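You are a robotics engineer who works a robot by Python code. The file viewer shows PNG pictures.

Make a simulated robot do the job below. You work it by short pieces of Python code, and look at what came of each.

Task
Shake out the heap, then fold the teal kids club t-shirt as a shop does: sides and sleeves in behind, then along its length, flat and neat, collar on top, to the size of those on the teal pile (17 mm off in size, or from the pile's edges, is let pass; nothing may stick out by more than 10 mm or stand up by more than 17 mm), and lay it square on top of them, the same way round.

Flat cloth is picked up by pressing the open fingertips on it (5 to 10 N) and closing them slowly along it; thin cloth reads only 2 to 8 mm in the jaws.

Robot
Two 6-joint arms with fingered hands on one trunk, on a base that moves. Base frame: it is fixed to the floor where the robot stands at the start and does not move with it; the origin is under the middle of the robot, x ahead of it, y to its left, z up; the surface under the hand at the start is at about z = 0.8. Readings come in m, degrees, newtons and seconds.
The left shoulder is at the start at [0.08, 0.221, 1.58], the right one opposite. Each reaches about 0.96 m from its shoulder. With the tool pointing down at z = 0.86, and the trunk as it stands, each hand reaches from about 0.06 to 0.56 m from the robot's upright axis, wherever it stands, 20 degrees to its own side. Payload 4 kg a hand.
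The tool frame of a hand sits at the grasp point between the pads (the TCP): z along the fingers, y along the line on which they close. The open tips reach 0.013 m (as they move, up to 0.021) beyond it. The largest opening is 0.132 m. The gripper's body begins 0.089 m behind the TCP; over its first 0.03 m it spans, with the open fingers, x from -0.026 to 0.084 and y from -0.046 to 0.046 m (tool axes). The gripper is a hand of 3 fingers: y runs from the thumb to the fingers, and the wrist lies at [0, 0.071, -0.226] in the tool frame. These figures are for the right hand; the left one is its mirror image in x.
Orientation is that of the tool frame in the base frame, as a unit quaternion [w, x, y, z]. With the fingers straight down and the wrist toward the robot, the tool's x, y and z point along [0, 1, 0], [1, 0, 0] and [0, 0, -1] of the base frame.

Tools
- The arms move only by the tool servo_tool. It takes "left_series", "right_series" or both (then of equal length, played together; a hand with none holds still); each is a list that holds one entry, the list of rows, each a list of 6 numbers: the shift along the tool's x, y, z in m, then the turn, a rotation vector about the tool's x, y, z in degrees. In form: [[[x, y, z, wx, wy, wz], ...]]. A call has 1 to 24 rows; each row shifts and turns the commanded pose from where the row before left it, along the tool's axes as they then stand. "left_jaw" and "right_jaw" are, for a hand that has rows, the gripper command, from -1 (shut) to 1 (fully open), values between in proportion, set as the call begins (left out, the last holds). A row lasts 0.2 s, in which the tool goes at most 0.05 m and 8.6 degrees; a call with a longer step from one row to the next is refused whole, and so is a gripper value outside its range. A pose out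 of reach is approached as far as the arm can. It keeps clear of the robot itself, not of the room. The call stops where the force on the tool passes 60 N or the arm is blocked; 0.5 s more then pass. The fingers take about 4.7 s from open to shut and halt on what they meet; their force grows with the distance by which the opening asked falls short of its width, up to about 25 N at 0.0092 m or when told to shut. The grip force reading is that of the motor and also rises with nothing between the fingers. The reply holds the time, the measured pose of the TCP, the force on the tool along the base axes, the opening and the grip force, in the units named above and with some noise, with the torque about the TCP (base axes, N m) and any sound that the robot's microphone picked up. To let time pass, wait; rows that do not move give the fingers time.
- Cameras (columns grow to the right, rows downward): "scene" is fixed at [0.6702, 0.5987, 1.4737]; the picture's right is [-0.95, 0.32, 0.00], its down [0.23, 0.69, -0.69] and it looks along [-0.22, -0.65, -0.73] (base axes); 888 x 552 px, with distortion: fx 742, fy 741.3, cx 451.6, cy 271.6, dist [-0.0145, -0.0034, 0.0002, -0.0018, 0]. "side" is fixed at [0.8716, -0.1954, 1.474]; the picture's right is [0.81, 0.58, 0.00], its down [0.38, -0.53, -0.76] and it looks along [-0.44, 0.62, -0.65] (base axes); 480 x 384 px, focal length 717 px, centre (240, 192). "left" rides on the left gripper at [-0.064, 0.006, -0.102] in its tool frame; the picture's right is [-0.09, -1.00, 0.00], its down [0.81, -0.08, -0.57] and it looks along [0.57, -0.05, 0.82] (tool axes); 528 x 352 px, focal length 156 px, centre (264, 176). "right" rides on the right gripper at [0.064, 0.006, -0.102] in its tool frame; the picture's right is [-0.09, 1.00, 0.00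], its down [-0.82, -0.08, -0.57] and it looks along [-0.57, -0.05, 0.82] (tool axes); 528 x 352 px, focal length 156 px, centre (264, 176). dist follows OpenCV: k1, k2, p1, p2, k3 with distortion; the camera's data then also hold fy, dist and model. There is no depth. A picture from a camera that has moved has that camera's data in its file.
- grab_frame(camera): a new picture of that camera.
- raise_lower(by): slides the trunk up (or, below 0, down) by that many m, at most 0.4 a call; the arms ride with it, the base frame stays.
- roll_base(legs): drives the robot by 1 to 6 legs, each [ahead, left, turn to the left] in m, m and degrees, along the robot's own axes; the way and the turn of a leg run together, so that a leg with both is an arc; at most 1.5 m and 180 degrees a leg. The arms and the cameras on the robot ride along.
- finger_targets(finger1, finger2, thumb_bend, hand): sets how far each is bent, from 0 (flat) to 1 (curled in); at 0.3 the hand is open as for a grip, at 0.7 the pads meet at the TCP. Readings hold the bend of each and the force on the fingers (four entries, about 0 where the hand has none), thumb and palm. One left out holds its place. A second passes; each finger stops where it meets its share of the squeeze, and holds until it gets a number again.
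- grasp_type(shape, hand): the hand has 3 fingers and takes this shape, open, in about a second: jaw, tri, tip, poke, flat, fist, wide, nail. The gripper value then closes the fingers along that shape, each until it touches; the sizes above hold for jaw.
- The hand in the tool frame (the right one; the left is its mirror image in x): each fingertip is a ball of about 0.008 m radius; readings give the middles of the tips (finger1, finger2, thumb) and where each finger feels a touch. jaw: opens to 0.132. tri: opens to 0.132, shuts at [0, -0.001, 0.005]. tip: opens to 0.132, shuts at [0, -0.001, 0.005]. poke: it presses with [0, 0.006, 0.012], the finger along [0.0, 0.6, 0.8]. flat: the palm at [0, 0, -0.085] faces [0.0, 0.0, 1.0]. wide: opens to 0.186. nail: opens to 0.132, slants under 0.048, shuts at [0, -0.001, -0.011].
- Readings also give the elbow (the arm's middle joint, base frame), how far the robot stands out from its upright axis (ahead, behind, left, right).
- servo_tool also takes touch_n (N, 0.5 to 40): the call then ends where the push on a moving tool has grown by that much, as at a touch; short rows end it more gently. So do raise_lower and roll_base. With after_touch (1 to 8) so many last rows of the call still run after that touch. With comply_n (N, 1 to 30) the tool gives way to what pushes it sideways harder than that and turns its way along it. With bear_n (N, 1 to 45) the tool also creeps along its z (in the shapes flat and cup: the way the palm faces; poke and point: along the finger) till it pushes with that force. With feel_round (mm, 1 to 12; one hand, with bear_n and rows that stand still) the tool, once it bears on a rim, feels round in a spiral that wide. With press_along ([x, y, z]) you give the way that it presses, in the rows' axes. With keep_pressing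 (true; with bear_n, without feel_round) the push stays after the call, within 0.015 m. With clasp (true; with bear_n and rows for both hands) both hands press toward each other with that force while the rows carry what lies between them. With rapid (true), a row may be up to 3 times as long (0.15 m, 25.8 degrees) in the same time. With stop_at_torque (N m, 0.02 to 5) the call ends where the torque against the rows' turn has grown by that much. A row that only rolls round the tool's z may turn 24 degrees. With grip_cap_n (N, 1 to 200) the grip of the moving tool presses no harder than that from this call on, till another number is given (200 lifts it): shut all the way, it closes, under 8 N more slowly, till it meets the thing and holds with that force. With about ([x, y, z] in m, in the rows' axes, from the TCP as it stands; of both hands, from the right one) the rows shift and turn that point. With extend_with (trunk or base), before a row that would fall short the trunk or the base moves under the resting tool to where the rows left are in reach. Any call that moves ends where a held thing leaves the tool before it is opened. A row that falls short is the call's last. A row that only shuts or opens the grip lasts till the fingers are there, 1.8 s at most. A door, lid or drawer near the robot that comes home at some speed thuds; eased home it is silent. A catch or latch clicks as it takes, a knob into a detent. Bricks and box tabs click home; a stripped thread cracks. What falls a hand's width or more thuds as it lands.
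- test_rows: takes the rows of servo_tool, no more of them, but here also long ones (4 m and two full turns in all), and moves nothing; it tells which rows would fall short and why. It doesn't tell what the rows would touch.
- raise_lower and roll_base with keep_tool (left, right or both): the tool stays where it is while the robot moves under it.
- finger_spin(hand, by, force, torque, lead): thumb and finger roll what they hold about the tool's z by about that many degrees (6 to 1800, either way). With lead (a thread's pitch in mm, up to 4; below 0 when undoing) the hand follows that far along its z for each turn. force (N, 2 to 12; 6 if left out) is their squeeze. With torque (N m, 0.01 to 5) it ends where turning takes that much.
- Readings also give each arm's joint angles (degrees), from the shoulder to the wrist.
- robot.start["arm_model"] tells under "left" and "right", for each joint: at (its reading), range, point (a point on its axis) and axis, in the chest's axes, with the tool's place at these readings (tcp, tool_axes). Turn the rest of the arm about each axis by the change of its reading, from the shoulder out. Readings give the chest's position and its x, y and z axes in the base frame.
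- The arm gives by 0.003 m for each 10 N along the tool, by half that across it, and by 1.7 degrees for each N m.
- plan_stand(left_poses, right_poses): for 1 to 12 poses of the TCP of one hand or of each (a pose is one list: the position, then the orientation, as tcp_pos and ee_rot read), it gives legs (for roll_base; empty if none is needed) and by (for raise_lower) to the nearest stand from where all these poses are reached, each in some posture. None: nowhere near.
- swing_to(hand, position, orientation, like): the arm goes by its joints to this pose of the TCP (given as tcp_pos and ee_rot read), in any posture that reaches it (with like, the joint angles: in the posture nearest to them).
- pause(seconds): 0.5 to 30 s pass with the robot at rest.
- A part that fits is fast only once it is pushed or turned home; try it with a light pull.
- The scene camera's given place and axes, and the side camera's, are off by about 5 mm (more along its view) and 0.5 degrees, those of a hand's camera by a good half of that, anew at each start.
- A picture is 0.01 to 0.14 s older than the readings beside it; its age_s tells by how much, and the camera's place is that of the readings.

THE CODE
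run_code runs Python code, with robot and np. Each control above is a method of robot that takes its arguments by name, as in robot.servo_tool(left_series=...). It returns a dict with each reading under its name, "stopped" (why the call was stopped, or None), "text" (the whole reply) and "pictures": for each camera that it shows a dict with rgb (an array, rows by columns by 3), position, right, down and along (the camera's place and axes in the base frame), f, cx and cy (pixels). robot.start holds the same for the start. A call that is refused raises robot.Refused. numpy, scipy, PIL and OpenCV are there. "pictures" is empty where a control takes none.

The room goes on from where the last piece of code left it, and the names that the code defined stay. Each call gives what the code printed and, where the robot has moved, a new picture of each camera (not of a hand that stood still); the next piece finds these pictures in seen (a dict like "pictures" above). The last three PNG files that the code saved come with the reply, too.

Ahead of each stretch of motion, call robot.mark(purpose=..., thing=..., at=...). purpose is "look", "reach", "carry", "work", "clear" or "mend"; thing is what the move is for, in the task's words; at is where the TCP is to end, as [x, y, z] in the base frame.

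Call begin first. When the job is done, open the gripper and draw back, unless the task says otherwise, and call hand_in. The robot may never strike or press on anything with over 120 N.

Request:
begin()

```text
The code runs in /workdir/runs/start0.
time: 0.0
left_tcp_pos: [0.7284, 0.2217, 1.0487]
left_ee_rot: [0.174, 0.686, 0.685, 0.175]
left_ft_force: [0.0, 0.0, 0.0]
left_moment: [0.0, 0.0, 0.0]
left_opening: 0.1318
left_grasp_force: 0.0
left_shape: jaw
left_bend: [0.3, 0.3, 0.3]
left_finger forces: [0.0, 0.0, 0.0, 0.0, 0.0, 0.1]
left_fingertips: [[-0.0121, 0.0738, 0.0048], [0.012, 0.0741, 0.0048], [0.0002, -0.0743, 0.0038]]
left_joint angles: [0.0, 36.6, 0.0, 56.6, -0.1, -104.4, 0.0]
left_elbow: [0.334, 0.221, 1.302]
right_tcp_pos: [0.5669, 0.0294, 0.9983]
right_ee_rot: [0.0, 0.707, 0.707, -0.001]
right_ft_force: [0.0, 0.0, 0.0]
right_moment: [0.0, 0.0, 0.0]
right_opening: 0.1318
right_grasp_force: 0.1
right_shape: jaw
right_bend: [0.3, 0.3, 0.3]
right_finger forces: [0.0, 0.0, 0.0, 0.0, 0.0, 0.0]
right_fingertips: [[0.012, 0.0739, 0.005], [-0.0117, 0.0742, 0.005], [0.0003, -0.0754, 0.0037]]
right_joint angles: [-24.3, 41.7, 0.0, 37.9, 17.0, -115.8, 26.7]
right_elbow: [0.333, -0.107, 1.325]
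trunk travel left (down, up): [-0.833, 0.007]
robot x, y, heading: [0.0019, -0.001, -0.3]
stands out: [0.81, 0.29, 0.29, 0.31]
chest position: [0.0056, 0.0011, 1.5801]
chest axes: [[1.0, 0.0, -0.0035], [0.0, 1.0, -0.0007], [0.0035, 0.0007, 1.0]]
at 0 s; pictures: scene, right, left, side
```

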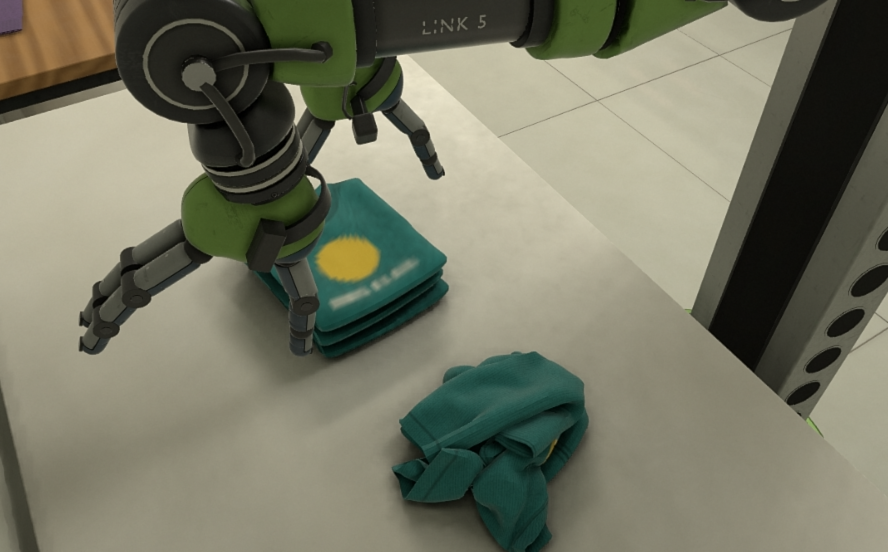

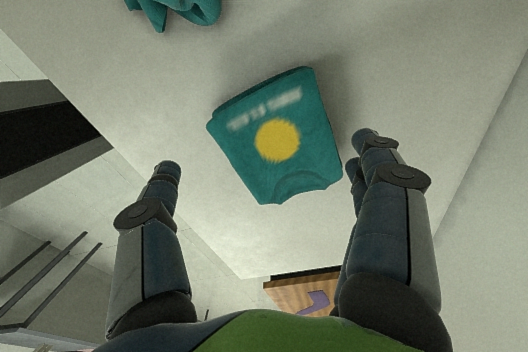

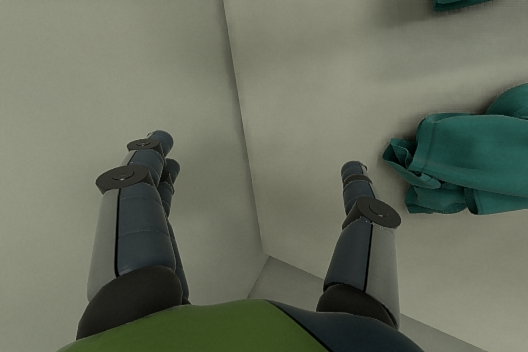

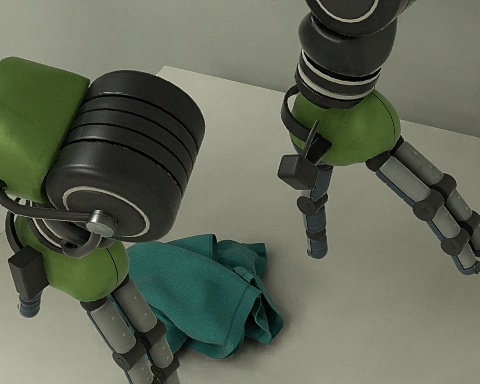

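```python
import cv2, json, os
from PIL import Image
st=robot.start
print(st.keys())
for k,v in st['pictures'].items():
    print(k,{a:(b if a!='rgb' else b.shape) for a,b in v.items()})
print(json.dumps(st['arm_model'],default=lambda o:np.array(o).tolist()))
print(os.getcwd(), os.listdir('.'))
print([m for m in dir(robot) if not m.startswith('_')])
```

```text
dict_keys(['stopped', 'text', 'time', 'left_tcp_pos', 'left_ee_rot', 'left_ft_force', 'left_moment', 'left_opening', 'left_grasp_force', 'left_shape', 'left_bend', 'left_finger forces', 'left_fingertips', 'left_joint angles', 'left_elbow', 'right_tcp_pos', 'right_ee_rot', 'right_ft_force', 'right_moment', 'right_opening', 'right_grasp_force', 'right_shape', 'right_bend', 'right_finger forces', 'right_fingertips', 'right_joint angles', 'right_elbow', 'trunk travel left (down, up)', 'robot x, y, heading', 'stands out', 'chest position', 'chest axes', 'pictures', 'arm_model'])
scene {'position': array([0.6702, 0.5987, 1.4737]), 'right': array([-0.947 ,  0.3212,  0.    ]), 'down': array([ 0.2333,  0.6877, -0.6875]), 'along': array([-0.2209, -0.6511, -0.7261]), 'f': 742.0, 'cx': 451.6, 'cy': 271.6, 'fy': 741.3, 'dist': array([-0.0145, -0.0034,  0.0002, -0.0018,  0.    ]), 'model': 'radial', 'age_s': 0.082, 'rgb': (552, 888, 3)}
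right {'position': array([0.5731, 0.0936, 1.1005]), 'right': array([ 9.956e-01, -9.360e-02, -5.000e-04]), 'down': array([-0.0761, -0.8138,  0.5761]), 'along': array([-0.0543, -0.5735, -0.8174]), 'f': 155.6, 'cx': 264.0, 'cy': 176.0, 'age_s': 0.019, 'rgb': (352, 528, 3)}
left {'position': array([0.6853, 0.1578, 1.1409]), 'right': array([-0.874 , -0.0907, -0.4774]), 'down': array([-0.3409,  0.8145,  0.4694]), 'along': array([ 0.3463,  0.573 , -0.7428]), 'f': 155.6, 'cx': 264.0, 'cy': 176.0, 'age_s': 0.037, 'rgb': (352, 528, 3)}
side {'position': array([ 0.8716, -0.1954,  1.474 ]), 'right': array([0.8137, 0.5813, 0.    ]), 'down': array([ 0.3798, -0.5317, -0.757 ]), 'along': array([-0.44  ,  0.6159, -0.6535]), 'f': 716.6, 'cx': 240.0, 'cy': 192.0, 'age_s': 0.1, 'rgb': (384, 480, 3)}
{"left": {"at": [-0.02, 36.64, 0.0, 56.58, -0.12, -104.4, -0.03], "range": [[-107.0, 107.0], [-66.0, 124.0], [0.0, 0.0], [2.0, 147.0], [-164.0, 164.0], [-115.0, 115.0], [-172.0, 172.0]], "point": [[0.074, 0.2196, 0.1042], [0.0744, 0.2197, 0.0006], [0.1419, 0.2197, -0.0895], [0.3296, 0.2198, -0.2768], [0.4411, 0.2198, -0.3081], [0.6733, 0.2197, -0.2943], [0.6599, 0.2199, -0.363]], "axis": [[-0.0035, -0.0007, 1.0], [-0.0004, -1.0, -0.0007], [0.0, 0.0, 0.0], [-0.0004, -1.0, -0.0007], [-0.9982, 0.0005, -0.0597], [-0.0003, -1.0, -0.0028], [0.1904, -0.0028, 0.9817]], "slides": [false, false, false, false, false, false, false], "tcp": [0.7209, 0.2202, -0.5258], "tool_axes": [[0.0008, 1.0, 0.0027], [0.8744, -0.002, 0.4852], [0.4852, 0.002, -0.8744]]}, "right": {"at": [-24.27, 41.68, 0.0, 37.9, 17.02, -115.84, 26.7], "range": [[-107.0, 107.0], [-66.0, 124.0], [0.0, 0.0], [2.0, 147.0], [-164.0, 164.0], [-115.0, 115.0], [-172.0, 172.0]], "point": [[0.074, -0.222, 0.1039], [0.0744, -0.222, 0.0002], [0.1429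, -0.1912, -0.0835], [0.3285, -0.1076, -0.2536], [0.4205, -0.0662, -0.3104], [0.6292, 0.0279, -0.3517], [0.5845, 0.0279, -0.4055]], "axis": [[0.0035, 0.0007, -1.0], [0.411, -0.9116, 0.0008], [0.0, 0.0, 0.0], [0.411, -0.9116, 0.0008], [0.8972, 0.4043, -0.1775], [0.3458, -0.8933, -0.2872], [-0.6382, 0.0005, -0.7699]], "slides": [false, false, false, false, false, false, false], "tcp": [0.5598, 0.028, -0.5777], "tool_axes": [[0.0002, 1.0, 0.0005], [1.0, -0.0002, 0.0059], [0.0059, 0.0005, -1.0]]}}
/workdir/runs/start0 ['now.json', '.link', '.new', '.mark', '.shown', 'printed.txt', 'pics']
['Refused', 'start']
at 0 s; pictures: none, as the robot has not moved
```

```python
from scipy.spatial.transform import Rotation as Rot, Slerp
def proj(cam,P):
    P=np.asarray(P,float); d=P-cam['position']
    R=np.array([cam['right'],cam['down'],cam['along']])
    c=d@R.T
    z=c[...,2]
    x=c[...,0]/z; y=c[...,1]/z
    if 'dist' in cam:
        k1,k2,p1,p2,k3=cam['dist']; r2=np.minimum(x*x+y*y,4)
        k=1+k1*r2+k2*r2**2+k3*r2**3
        x,y=x*k+2*p1*x*y+p2*(r2+2*x*x), y*k+p1*(r2+2*y*y)+2*p2*x*y
    u=cam['f']*x+cam['cx']; v=cam.get('fy',cam['f'])*y+cam['cy']
    u=np.where(z>0.01,u,-1e4); v=np.where(z>0.01,v,-1e4)
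    return np.stack([u,v],-1)
def ray(cam,u,v):
    x=(u-cam['cx'])/cam['f']; y=(v-cam['cy'])/cam.get('fy',cam['f'])
    if 'dist' in cam:
        K=np.array([[cam['f'],0,cam['cx']],[0,cam['fy'],cam['cy']],[0,0,1]])
        x,y=cv2.undistortPoints(np.array([[[u,v]]],float),K,np.array(cam['dist']))[0,0]
    d=x*np.array(cam['right'])+y*np.array(cam['down'])+np.array(cam['along'])
    return d/np.linalg.norm(d)
def hit(cam,u,v,z=0.8):
    d=ray(cam,u,v); p=np.array(cam['position']); return p+d*(z-p[2])/d[2]
def tri(obs):
    A=np.zeros((3,3)); b=np.zeros(3)
    for cam,u,v in obs:
        d=ray(cam,u,v); M=np.eye(3)-np.outer(d,d); A+=M; b+=M@cam['position']
    P=np.linalg.solve(A,b)
    return P,[np.round(proj(c,P)-[u,v],1) for c,u,v in obs]
def ortho(cam,z=0.8,xr=(0.1,1.0),yr=(-0.6,0.7),s=800,grid=0.1,gain=1.0):
    # picture up = +x, picture left = +y
    H=int(round((xr[1]-xr[0])*s)); W=int(round((yr[1]-yr[0])*s))
    X=xr[1]-(np.arange(H))/s; Y=yr[1]-(np.arange(W))/s
    XX,YY=np.meshgrid(X,Y,indexing='ij')
    uv=proj(cam,np.stack([XX,YY,np.full_like(XX,z)],-1)).astype(np.float32)
    im=cv2.remap(cam['rgb'],uv[...,0],uv[...,1],cv2.INTER_CUBIC)
    im=np.clip(im.astype(float)*gain,0,255).astype(np.uint8)
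    if grid:
        ov=im.copy()
        for x in np.arange(np.ceil(xr[0]/grid-1e-6)*grid,xr[1]+1e-6,grid):
            r=int(round((xr[1]-x)*s)); cv2.line(ov,(0,r),(W,r),(255,255,255),1)
        for y in np.arange(np.ceil(yr[0]/grid-1e-6)*grid,yr[1]+1e-6,grid):
            c=int(round((yr[1]-y)*s)); cv2.line(ov,(c,0),(c,H),(255,255,255),1)
        im=cv2.addWeighted(im,0.75,ov,0.25,0)
        for x in np.arange(np.ceil(xr[0]/grid-1e-6)*grid,xr[1]+1e-6,grid):
            r=int(round((xr[1]-x)*s)); cv2.putText(im,'%.2f'%x,(2,r-2),0,0.4,(255,40,40),1)
        for y in np.arange(np.ceil(yr[0]/grid-1e-6)*grid,yr[1]+1e-6,grid):
            c=int(round((yr[1]-y)*s)); cv2.putText(im,'%.2f'%y,(c+2,12),0,0.4,(255,40,40),1)
    return im
def save(im,n): Image.fromarray(im).save(n)
def crop(cam,u0,v0,u1,v1,k=3,gain=1.0,step=20):
    im=cam['rgb'][v0:v1,u0:u1]; im=cv2.resize(im,None,fx=k,fy=k,interpolation=cv2.INTER_CUBIC)
    im=np.clip(im.astype(float)*gain,0,255).astype(np.uint8)
    for u in range(int(np.ceil(u0/step))*step,u1,step):
        c=int((u-u0+.5)*k); cv2.line(im,(c,0),(c,6),(255,0,0),1); cv2.putText(im,str(u),(c+2,14),0,0.35,(255,0,0),1)
    for v in range(int(np.ceil(v0/step))*step,v1,step):
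        c=int((v-v0+.5)*k); cv2.line(im,(0,c),(6,c),(255,0,0),1); cv2.putText(im,str(v),(8,c+4),0,0.35,(255,0,0),1)
    return im
P0=st['pictures']
save(ortho(P0['scene']),'a.png'); save(ortho(P0['right']),'b.png'); save(ortho(P0['left'],xr=(0.1,1.1),yr=(-0.3,1.0)),'c.png')
```

```text
at 0 s; pictures: a.png, b.png, c.png
```

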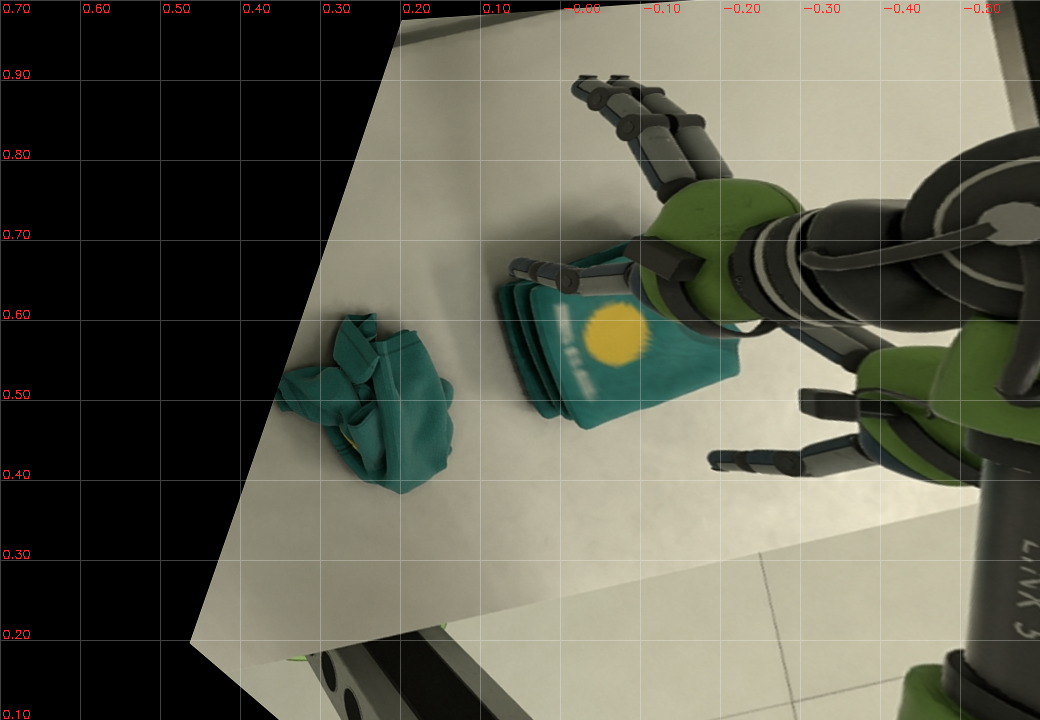

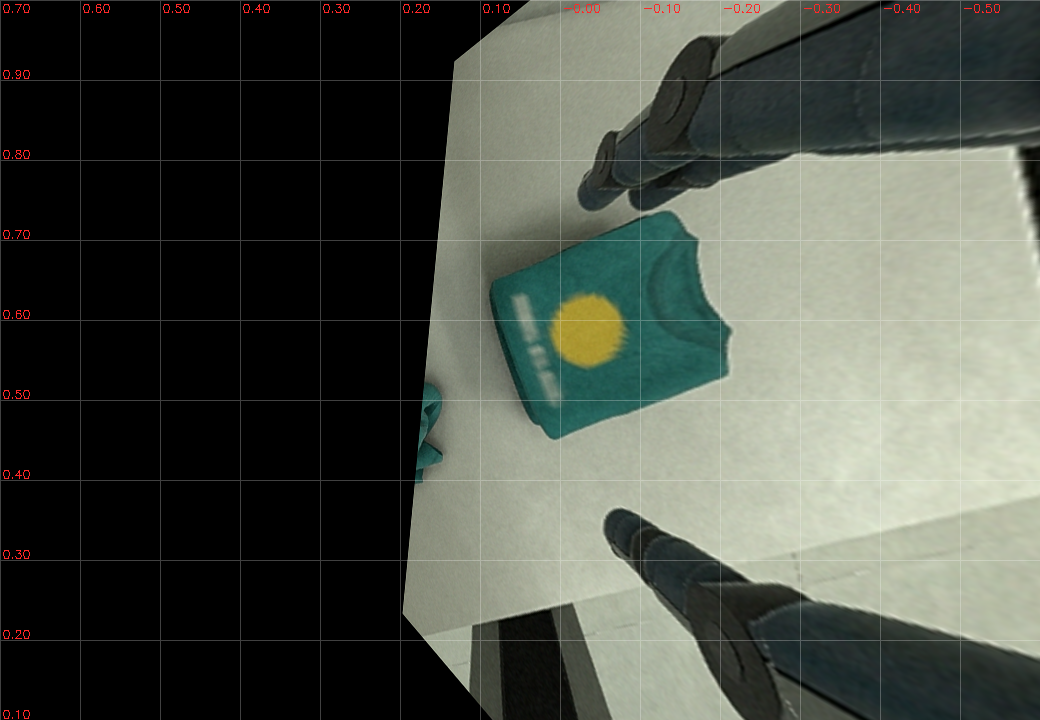

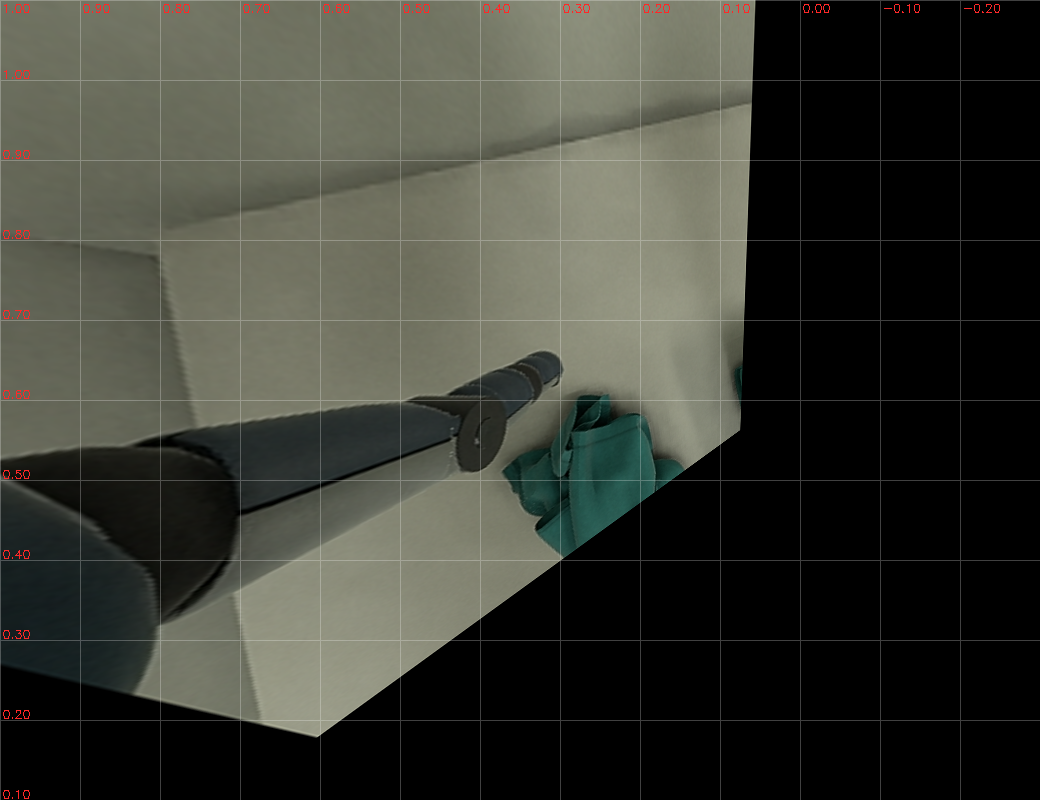

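```python
save(crop(P0['scene'],370,330,620,552,4,1.5),'a.png'); save(crop(P0['side'],110,210,310,384,5,1.8),'b.png'); save(crop(P0['left'],370,60,528,240,5,1.8),'c.png')
```

```text
at 0 s; pictures: a.png, b.png, c.png
```

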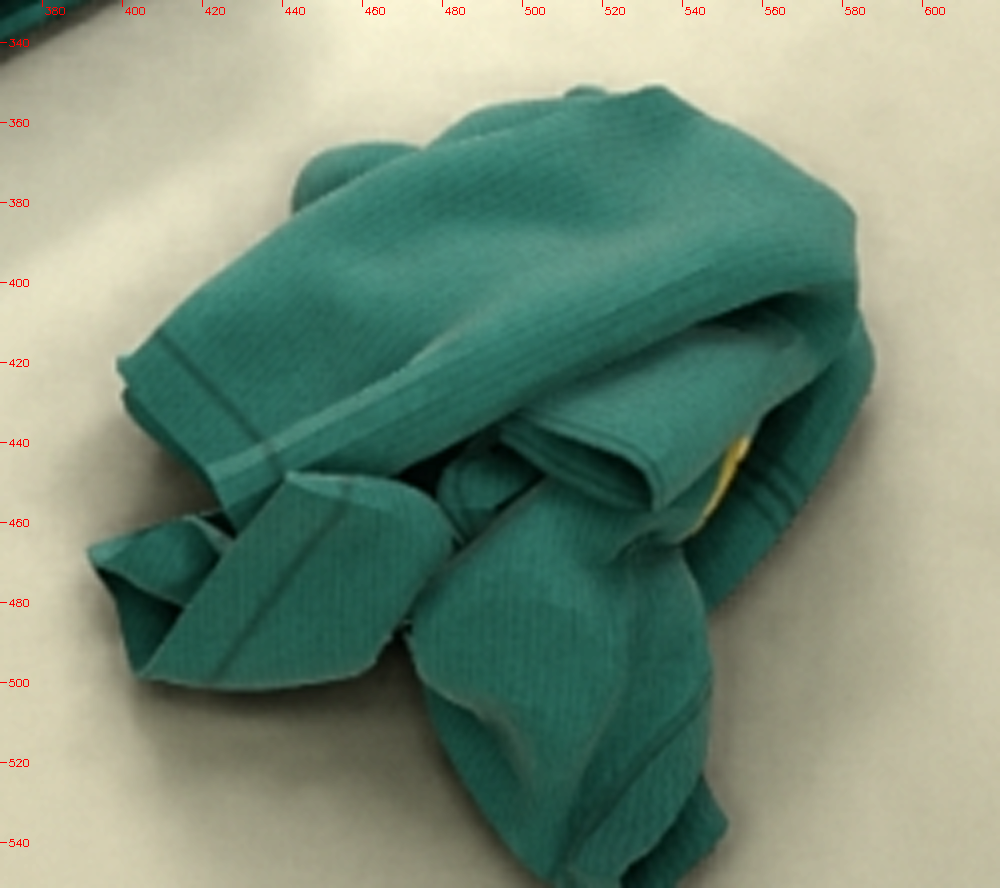

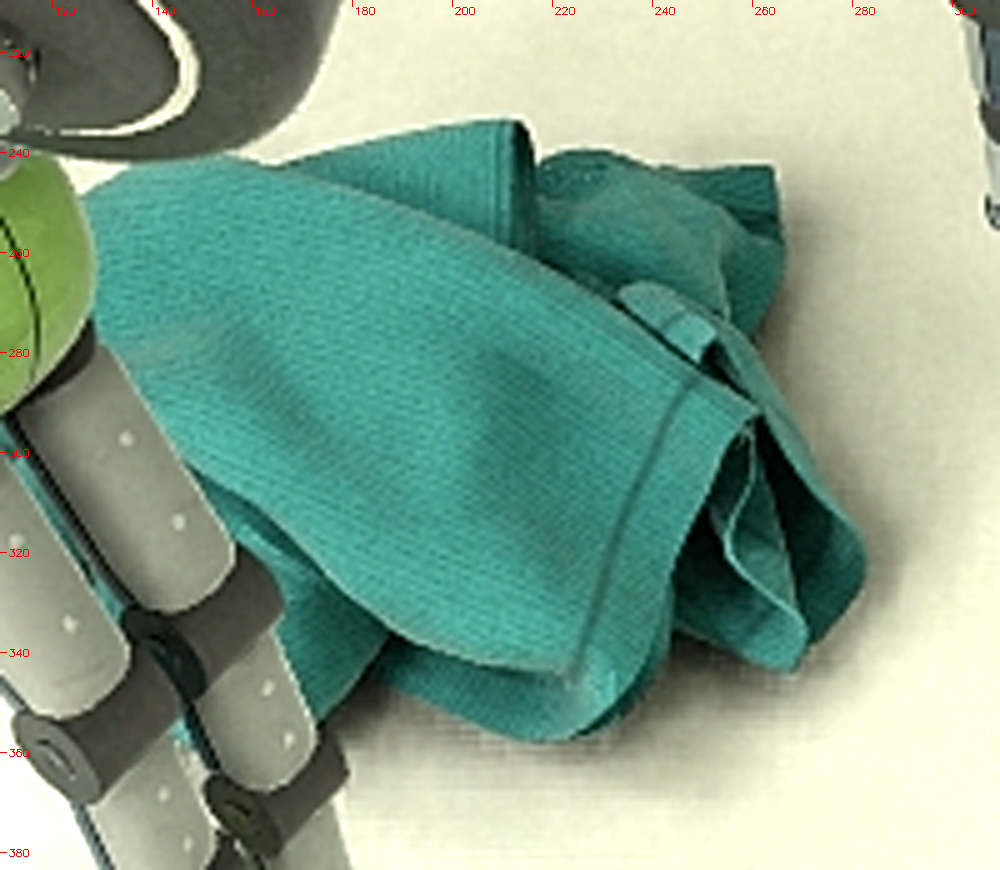

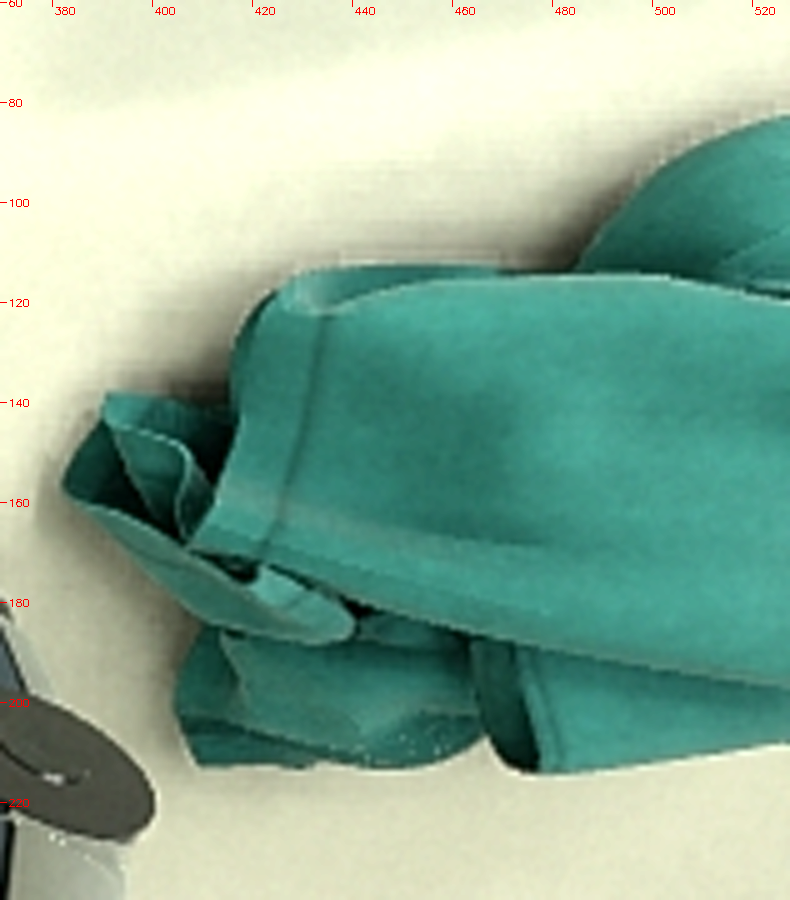

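```python
save(crop(P0['scene'],240,160,470,380,4,1.4),'a.png'); save(crop(P0['right'],190,50,360,220,6,1.4,10),'b.png')
```

```text
at 0 s; pictures: a.png, b.png
```

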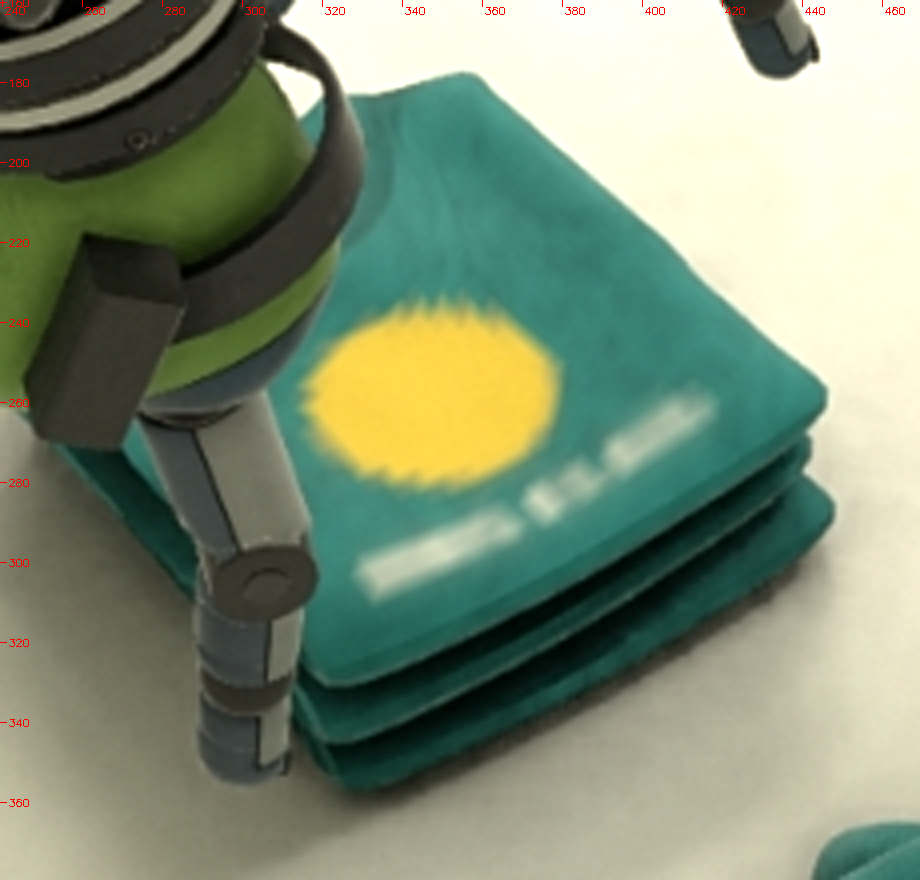

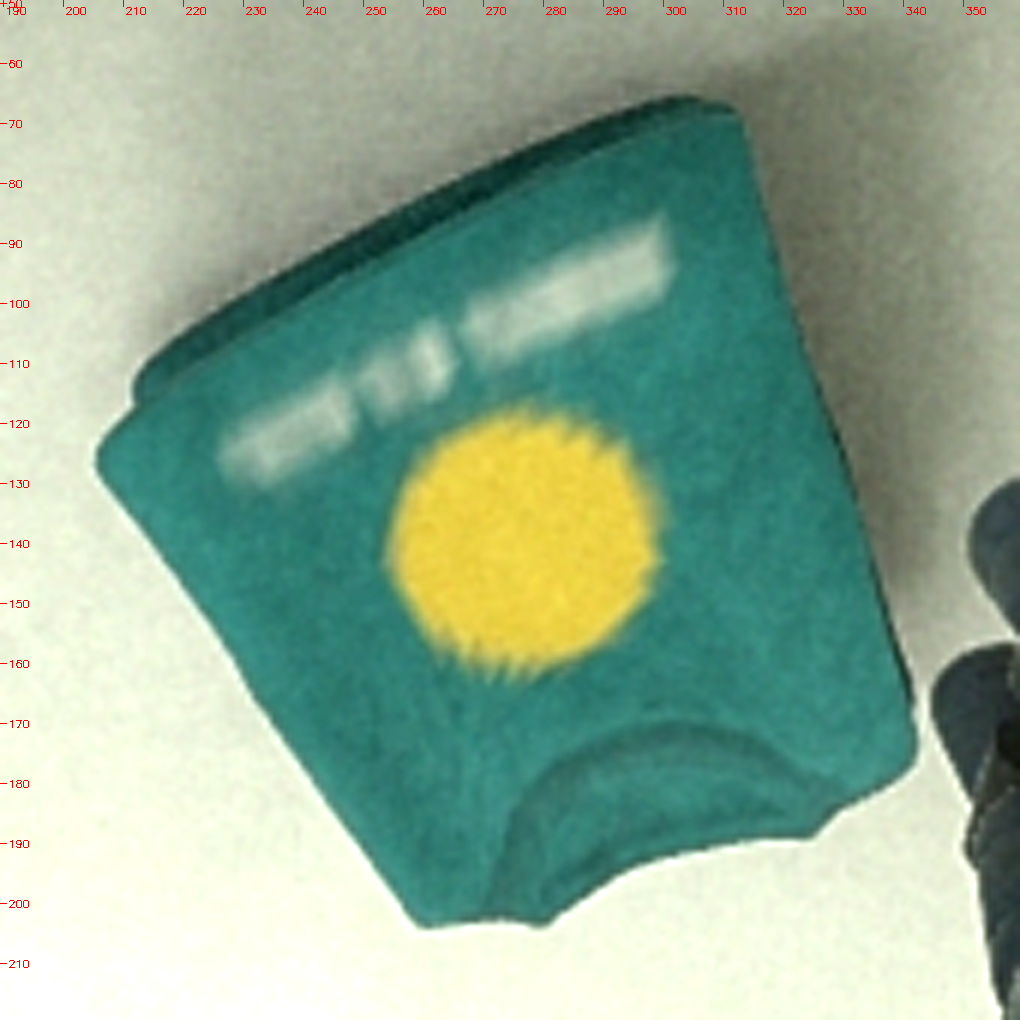

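```python
S,Rr,L,Sd=P0['scene'],P0['right'],P0['left'],P0['side']
print('sun',tri([(S,347,258),(Rr,276.5,139.5)]))
print('c near hem',tri([(S,446,258),(Rr,205.5,126)]))
print('c near collar',tri([(S,357,177),(Rr,259,204)]))
print('c far hem',tri([(S,318,329),(Rr,312,68)]))
print('text',tri([(S,331,305),(Rr,301,91)]),tri([(S,418,259),(Rr,226,128)]))
print('heap a',tri([(S,391,467),(Sd,268,343),(L,390,138)]))
print('heap b',tri([(S,403,498),(Sd,283,323),(L,382,157)]))
print('heap c',tri([(S,421,447),(Sd,261,292),(L,407,169)]))
print('heap d',tri([(S,534,456),(Sd,213,233),(L,477,214)]))
print('heap e',tri([(S,551,535),(Sd,264,243),(L,409,213)]))
print('heap f',tri([(S,409,411),(Sd,223,344),(L,434,122)]))
save(ortho(Rr,z=0.845,xr=(0.42,0.78),yr=(-0.22,0.14),s=2500,grid=0.02,gain=1.3),'a.png')
save(ortho(S,z=0.845,xr=(0.42,0.78),yr=(-0.22,0.14),s=2500,grid=0.02,gain=1.3),'b.png')
```

```text
sun (array([ 0.58795085, -0.00438304,  0.86488238]), [array([3.8, 0.2]), array([2.6, 0.7])])
c near hem (array([0.48140066, 0.02940586, 0.86550512]), [array([ 2.1, -1.5]), array([ 1.8, -0.7])])
c near collar (array([ 0.54249195, -0.14842116,  0.86091104]), [array([2.5, 0.1]), array([1.4, 0.3])])
c far hem (array([0.63943038, 0.08420721, 0.85855173]), [array([5.4, 0.8]), array([4.3, 1.3])])
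text (array([0.62219463, 0.06131697, 0.86678859]), [array([2.8, 0.4]), array([2.1, 0.7])]) (array([0.51269805, 0.02418795, 0.86873931]), [array([ 2.6, -1.3]), array([ 2.2, -0.5])])
heap a (array([0.60854604, 0.23591748, 0.81065652]), [array([ 1.5, -0.9]), array([4.3, 1.1]), array([ 2.5, -0.5])])
heap b (array([0.60567997, 0.27093026, 0.81009199]), [array([ 2.3, -1.2]), array([3.8, 0.4]), array([ 1.5, -0.8])])
heap c (array([0.58275683, 0.25672206, 0.8657939 ]), [array([1.2, 0.6]), array([ 3.8, -1.6]), array([ 3.3, -2.4])])
heap d (array([0.4846201 , 0.29642148, 0.86589419]), [array([ 3.3, -2.7]), array([3.1, 1.7]), array([ 0.6, -0.1])])
heap e (array([0.50849351, 0.35996865, 0.81908255]), [array([-14.7,  11.9]), array([-2.9, -2.8]), array([8.6, 2.1])])
heap f (array([0.57653945, 0.19457683, 0.83146469]), [array([1.9, 0.7]), array([ 4.8, -0.5]), array([ 4.7, -3.1])])
at 0 s; pictures: a.png, b.png
```

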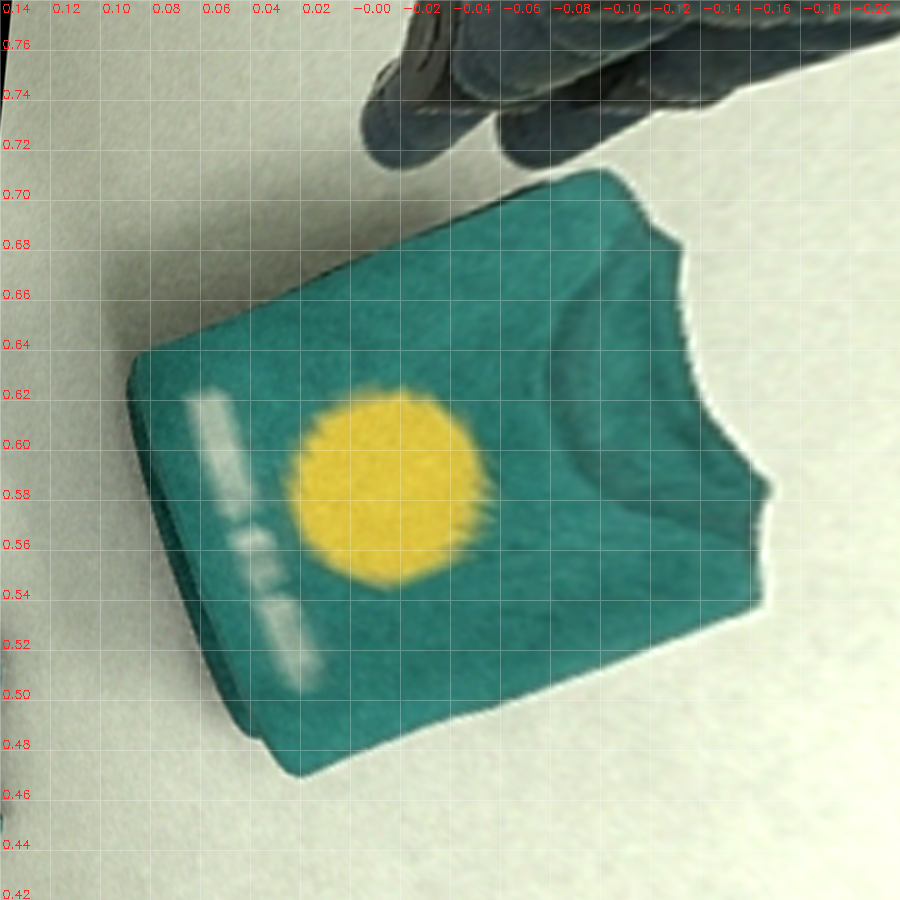

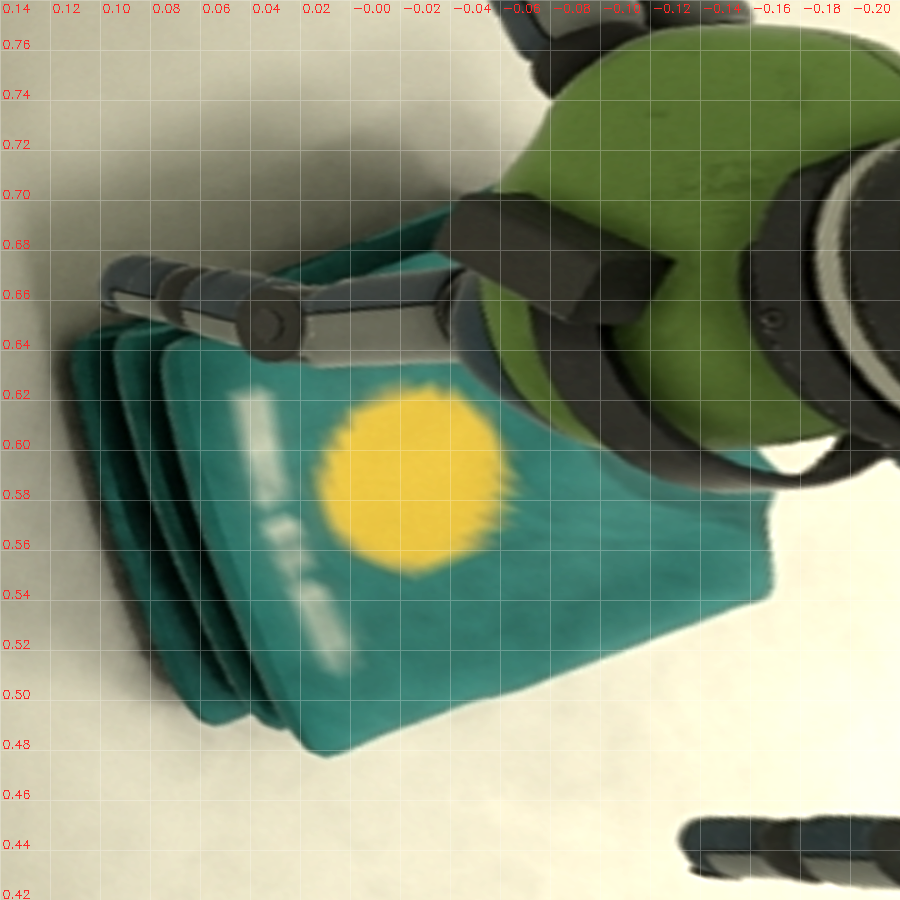

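```python
from scipy.optimize import least_squares
AM=st['arm_model']
def rotm(a,t):
    a=np.asarray(a,float); K=np.array([[0,-a[2],a[1]],[a[2],0,-a[0]],[-a[1],a[0],0]])
    return np.eye(3)+np.sin(t)*K+(1-np.cos(t))*K@K
IDX=[0,1,3,4,5,6]
def fk_chest(h,q,pts=False):
    m=AM[h]; R=np.eye(3); t=np.zeros(3); PP=[]
    for j,i in enumerate(IDX):
        a=np.array(m['axis'][i]); a=a/np.linalg.norm(a); p=np.array(m['point'][i])
        PP.append(R@p+t)
        Ri=rotm(a,np.radians(q[j]-m['at'][i]))
        t=t+R@(p-Ri@p); R=R@Ri
    T=np.array(m['tool_axes']).T
    U,_,V=np.linalg.svd(T); T=U@V
    if pts: return R@np.array(m['tcp'])+t,R@T,PP
    return R@np.array(m['tcp'])+t,R@T
def lims(h): 
    r=np.array(AM[h]['range'])[IDX]; return r[:,0],r[:,1]
def Rz(d): return rotm([0,0,1],np.radians(d))
def ik(h,p,R,chest,q0):
    cp,cR=chest
    pl=cR.T@(np.array(p)-cp); Rl=cR.T@R
    lo,hi=lims(h)
    def f(q):
        a,B=fk_chest(h,q); return np.r_[a-pl,0.2*Rot.from_matrix(B@Rl.T).as_rotvec()]
    s=least_squares(f,np.clip(q0,lo+.01,hi-.01),bounds=(lo,hi),x_scale=50,max_nfev=60)
    return s.x,np.linalg.norm(s.fun)
def q2R(q): return Rot.from_quat([q[1],q[2],q[3],q[0]]).as_matrix()
def R2q(R):
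    x,y,z,w=Rot.from_matrix(R).as_quat(); return [w,x,y,z]
def down(yaw,tilt=0,roll=0):
    # tool y points along heading yaw; tilt>0 : tool z leans toward tool +y ; roll>0: tool z leans toward tool +x
    y=np.array([np.cos(np.radians(yaw)),np.sin(np.radians(yaw)),0]); z=np.array([0,0,-1.]); x=np.cross(y,z)
    R=np.stack([x,y,z],1)
    return R@rotm([1,0,0],-np.radians(tilt))@rotm([0,1,0],np.radians(roll))
cur=st
def chest_now(): return np.array(cur['chest position']),np.array(cur['chest axes']).T
def qnow(h): return np.array(cur[h+'_joint angles'])[IDX]
for h in ('left','right'):
    p,R=fk_chest(h,qnow(h)); cp,cR=chest_now(); print(cR@p+cp,cur[h+'_tcp_pos'])
for cz in (1.58,1.45,1.35,1.25):
  print('chest',cz)
  for pos in ([0.35,-0.15,0.81],[0.55,-0.15,0.81],[0.7,-0.15,0.81],[0.8,-0.15,0.81],[0.6,0.1,0.81]):
    s=''
    for yaw in range(-180,180,30):
        best=min([ik('right',pos,down(yaw),(np.array([0,0,cz]),np.eye(3)),np.array([0,40,50,0,-80,g])) for g in (-120,0,120)],key=lambda a:a[1])
        s+=' %4d:%s'%(yaw,'ok' if best[1]<0.002 else '--')
    print(pos,s)
```

```text
[0.72437789 0.22112289 1.05130898] [0.7284, 0.2217, 1.0487]
[0.56360446 0.02902539 1.00055718] [0.5669, 0.0294, 0.9983]
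chest 1.58
[0.35, -0.15, 0.81]  -180:ok -150:ok -120:ok  -90:ok  -60:ok  -30:ok    0:ok   30:ok   60:ok   90:ok  120:ok  150:ok
[0.55, -0.15, 0.81]  -180:ok -150:ok -120:ok  -90:ok  -60:--  -30:--    0:--   30:--   60:--   90:--  120:ok  150:ok
[0.7, -0.15, 0.81]  -180:-- -150:-- -120:--  -90:--  -60:--  -30:--    0:--   30:--   60:--   90:--  120:--  150:--
[0.8, -0.15, 0.81]  -180:-- -150:-- -120:--  -90:--  -60:--  -30:--    0:--   30:--   60:--   90:--  120:--  150:--
[0.6, 0.1, 0.81]  -180:-- -150:-- -120:--  -90:--  -60:--  -30:--    0:--   30:--   60:--   90:--  120:--  150:--
chest 1.45
[0.35, -0.15, 0.81]  -180:ok -150:ok -120:ok  -90:ok  -60:ok  -30:--    0:--   30:--   60:--   90:ok  120:ok  150:ok
[0.55, -0.15, 0.81]  -180:ok -150:ok -120:ok  -90:ok  -60:ok  -30:ok    0:--   30:--   60:ok   90:ok  120:ok  150:ok
[0.7, -0.15, 0.81]  -180:ok -150:ok -120:ok  -90:--  -60:--  -30:--    0:--   30:--   60:--   90:--  120:--  150:ok
[0.8, -0.15, 0.81]  -180:-- -150:-- -120:--  -90:--  -60:--  -30:--    0:--   30:--   60:--   90:--  120:--  150:--
[0.6, 0.1, 0.81]  -180:ok -150:-- -120:ok  -90:ok  -60:--  -30:--    0:--   30:--   60:--   90:--  120:--  150:ok
chest 1.35
[0.35, -0.15, 0.81]  -180:ok -150:ok -120:ok  -90:ok  -60:--  -30:--    0:--   30:--   60:--   90:--  120:ok  150:ok
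[0.55, -0.15, 0.81]  -180:ok -150:ok -120:ok  -90:ok  -60:--  -30:--    0:--   30:--   60:--   90:ok  120:ok  150:ok
[0.7, -0.15, 0.81]  -180:ok -150:ok -120:ok  -90:ok  -60:--  -30:--    0:--   30:--   60:--   90:ok  120:ok  150:ok
[0.8, -0.15, 0.81]  -180:-- -150:-- -120:--  -90:--  -60:--  -30:--    0:--   30:--   60:--   90:--  120:--  150:--
[0.6, 0.1, 0.81]  -180:ok -150:-- -120:ok  -90:ok  -60:ok  -30:--    0:--   30:--   60:--   90:--  120:ok  150:ok
chest 1.25
[0.35, -0.15, 0.81]  -180:ok -150:ok -120:ok  -90:ok  -60:--  -30:--    0:--   30:--   60:--   90:--  120:ok  150:ok
[0.55, -0.15, 0.81]  -180:ok -150:ok -120:ok  -90:ok  -60:--  -30:--    0:--   30:--   60:--   90:--  120:ok  150:ok
[0.7, -0.15, 0.81]  -180:-- -150:ok -120:ok  -90:ok  -60:ok  -30:ok    0:--   30:--   60:ok   90:ok  120:ok  150:ok
[0.8, -0.15, 0.81]  -180:ok -150:ok -120:ok  -90:--  -60:--  -30:--    0:--   30:--   60:--   90:--  120:--  150:ok
[0.6, 0.1, 0.81]  -180:ok -150:-- -120:ok  -90:ok  -60:ok  -30:--    0:--   30:ok   60:--   90:--  120:ok  150:ok
at 0 s; pictures: none, as the robot has not moved
```

```python
TH=12.2
TR=Rz(TH)   # table frame (u,v,z) -> base
def B(u,v,z=0.8): return TR@np.array([u,v,z],float)
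def T(p): return np.asarray(p)@TR
def show(r,keys=('tcp_pos','ft_force','opening','grasp_force','joint angles')):
    global cur
    cur={**cur,**r}
    print('t',r.get('time'),'stopped',r.get('stopped'))
    for h in ('left','right'):
        if h+'_tcp_pos' in r:
            print(' ',h,'uvz',np.round(T(r[h+'_tcp_pos']),4),{k:r.get(h+'_'+k) for k in keys[1:]})
robot.mark(purpose='reach',thing='heap (teal kids club t-shirt)',at=list(B(0.567,0.24,0.998)))
r=robot.roll_base(legs=[[-0.022,0.21,12.5]])
show(r); print(r['text'])
```

```text
t 2.4 stopped None
  left uvz [0.7262 0.446  1.0486] {'ft_force': [0.3, -0.9, 0.6], 'opening': 0.1318, 'grasp_force': 0.1, 'joint angles': [0.0, 36.7, 0.0, 56.6, -0.1, -104.5, -0.1]}
  right uvz [0.5663 0.2523 0.9984] {'ft_force': [0.5, 0.1, -0.2], 'opening': 0.1318, 'grasp_force': 0.1, 'joint angles': [-24.3, 41.8, 0.0, 37.7, 17.0, -115.8, 26.7]}
time: 2.4
left_tcp_pos: [0.6155, 0.5894, 1.0486]
left_ee_rot: [0.155, 0.605, 0.757, 0.192]
left_ft_force: [0.3, -0.9, 0.6]
left_moment: [0.14, 0.07, 0.05]
left_opening: 0.1318
left_grasp_force: 0.1
left_shape: jaw
left_bend: [0.3, 0.3, 0.3]
left_finger forces: [0.0, 0.1, 0.1, 0.1, 0.0, 0.0]
left_fingertips: [[-0.0121, 0.0738, 0.0048], [0.012, 0.0741, 0.0048], [0.0002, -0.0743, 0.0038]]
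left_joint angles: [0.0, 36.7, 0.0, 56.6, -0.1, -104.5, -0.1]
left_elbow: [0.232, 0.5, 1.302]
right_tcp_pos: [0.5002, 0.3663, 0.9984]
right_ee_rot: [0.001, 0.625, 0.781, -0.002]
right_ft_force: [0.5, 0.1, -0.2]
right_moment: [0.0, 0.08, 0.0]
right_opening: 0.1318
right_grasp_force: 0.1
right_shape: jaw
right_bend: [0.3, 0.3, 0.3]
right_finger forces: [0.1, 0.0, 0.0, 0.1, 0.0, 0.0]
right_fingertips: [[0.012, 0.0739, 0.005], [-0.0117, 0.0742, 0.005], [0.0003, -0.0754, 0.0037]]
right_joint angles: [-24.3, 41.8, 0.0, 37.7, 17.0, -115.8, 26.7]
right_elbow: [0.303, 0.181, 1.326]
trunk travel left (down, up): [-0.833, 0.007]
robot x, y, heading: [-0.0461, 0.2104, 12.7]
stands out: [0.81, 0.29, 0.3, 0.31]
chest position: [-0.0414, 0.2163, 1.5801]
chest axes: [[0.9756, 0.2194, -0.0032], [-0.2194, 0.9756, -0.0025], [0.0025, 0.0032, 1.0]]
at 2 s; pictures: scene, right, left, side
```

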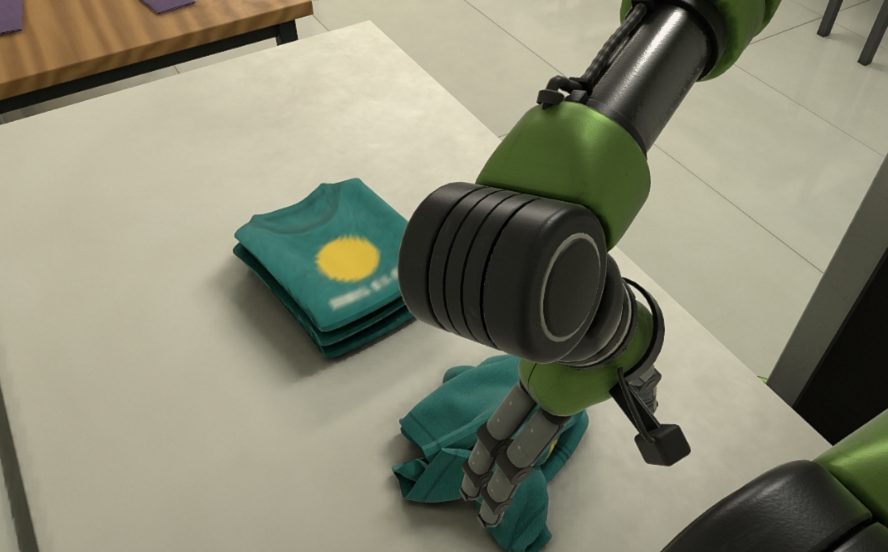

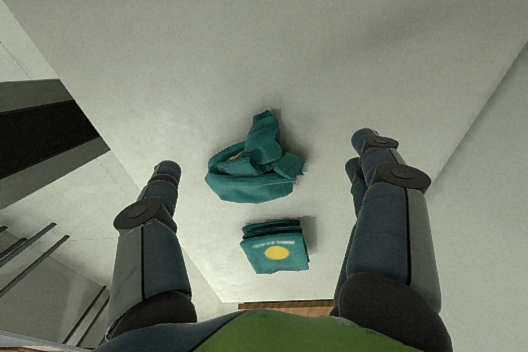

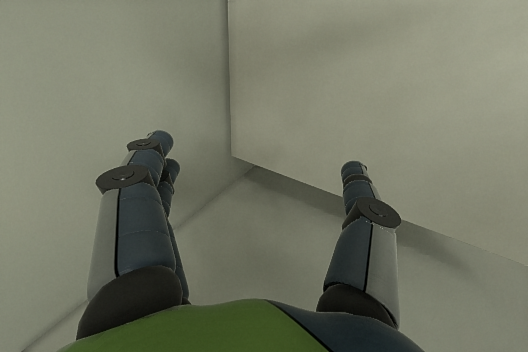

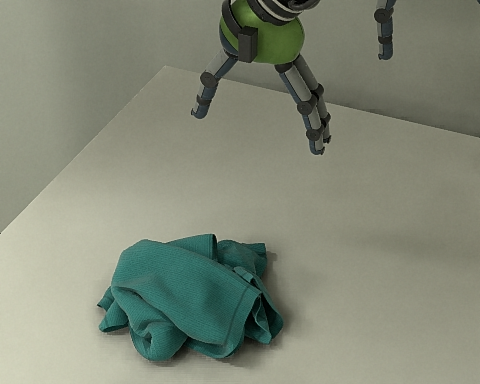

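```python
P1=dict(seen)
def avg(camn,n=6):
    fr=[]
    for i in range(n):
        g=robot.grab_frame(camera=camn); c=g['pictures'][camn]; fr.append(c['rgb'].astype(float))
    c=dict(c); c['rgb']=np.mean(fr,0).round().astype(np.uint8); return c
Sd1=avg('side',4); R1=avg('right',4)
save(crop(Sd1,85,220,295,375,5,1.8),'a.png'); save(crop(R1,195,100,315,210,8,1.8,10),'b.png'); save(crop(P1['scene'],220,165,430,370,5,1.4,10),'c.png')
```

```text
at 2 s; pictures: a.png, b.png, c.png
```

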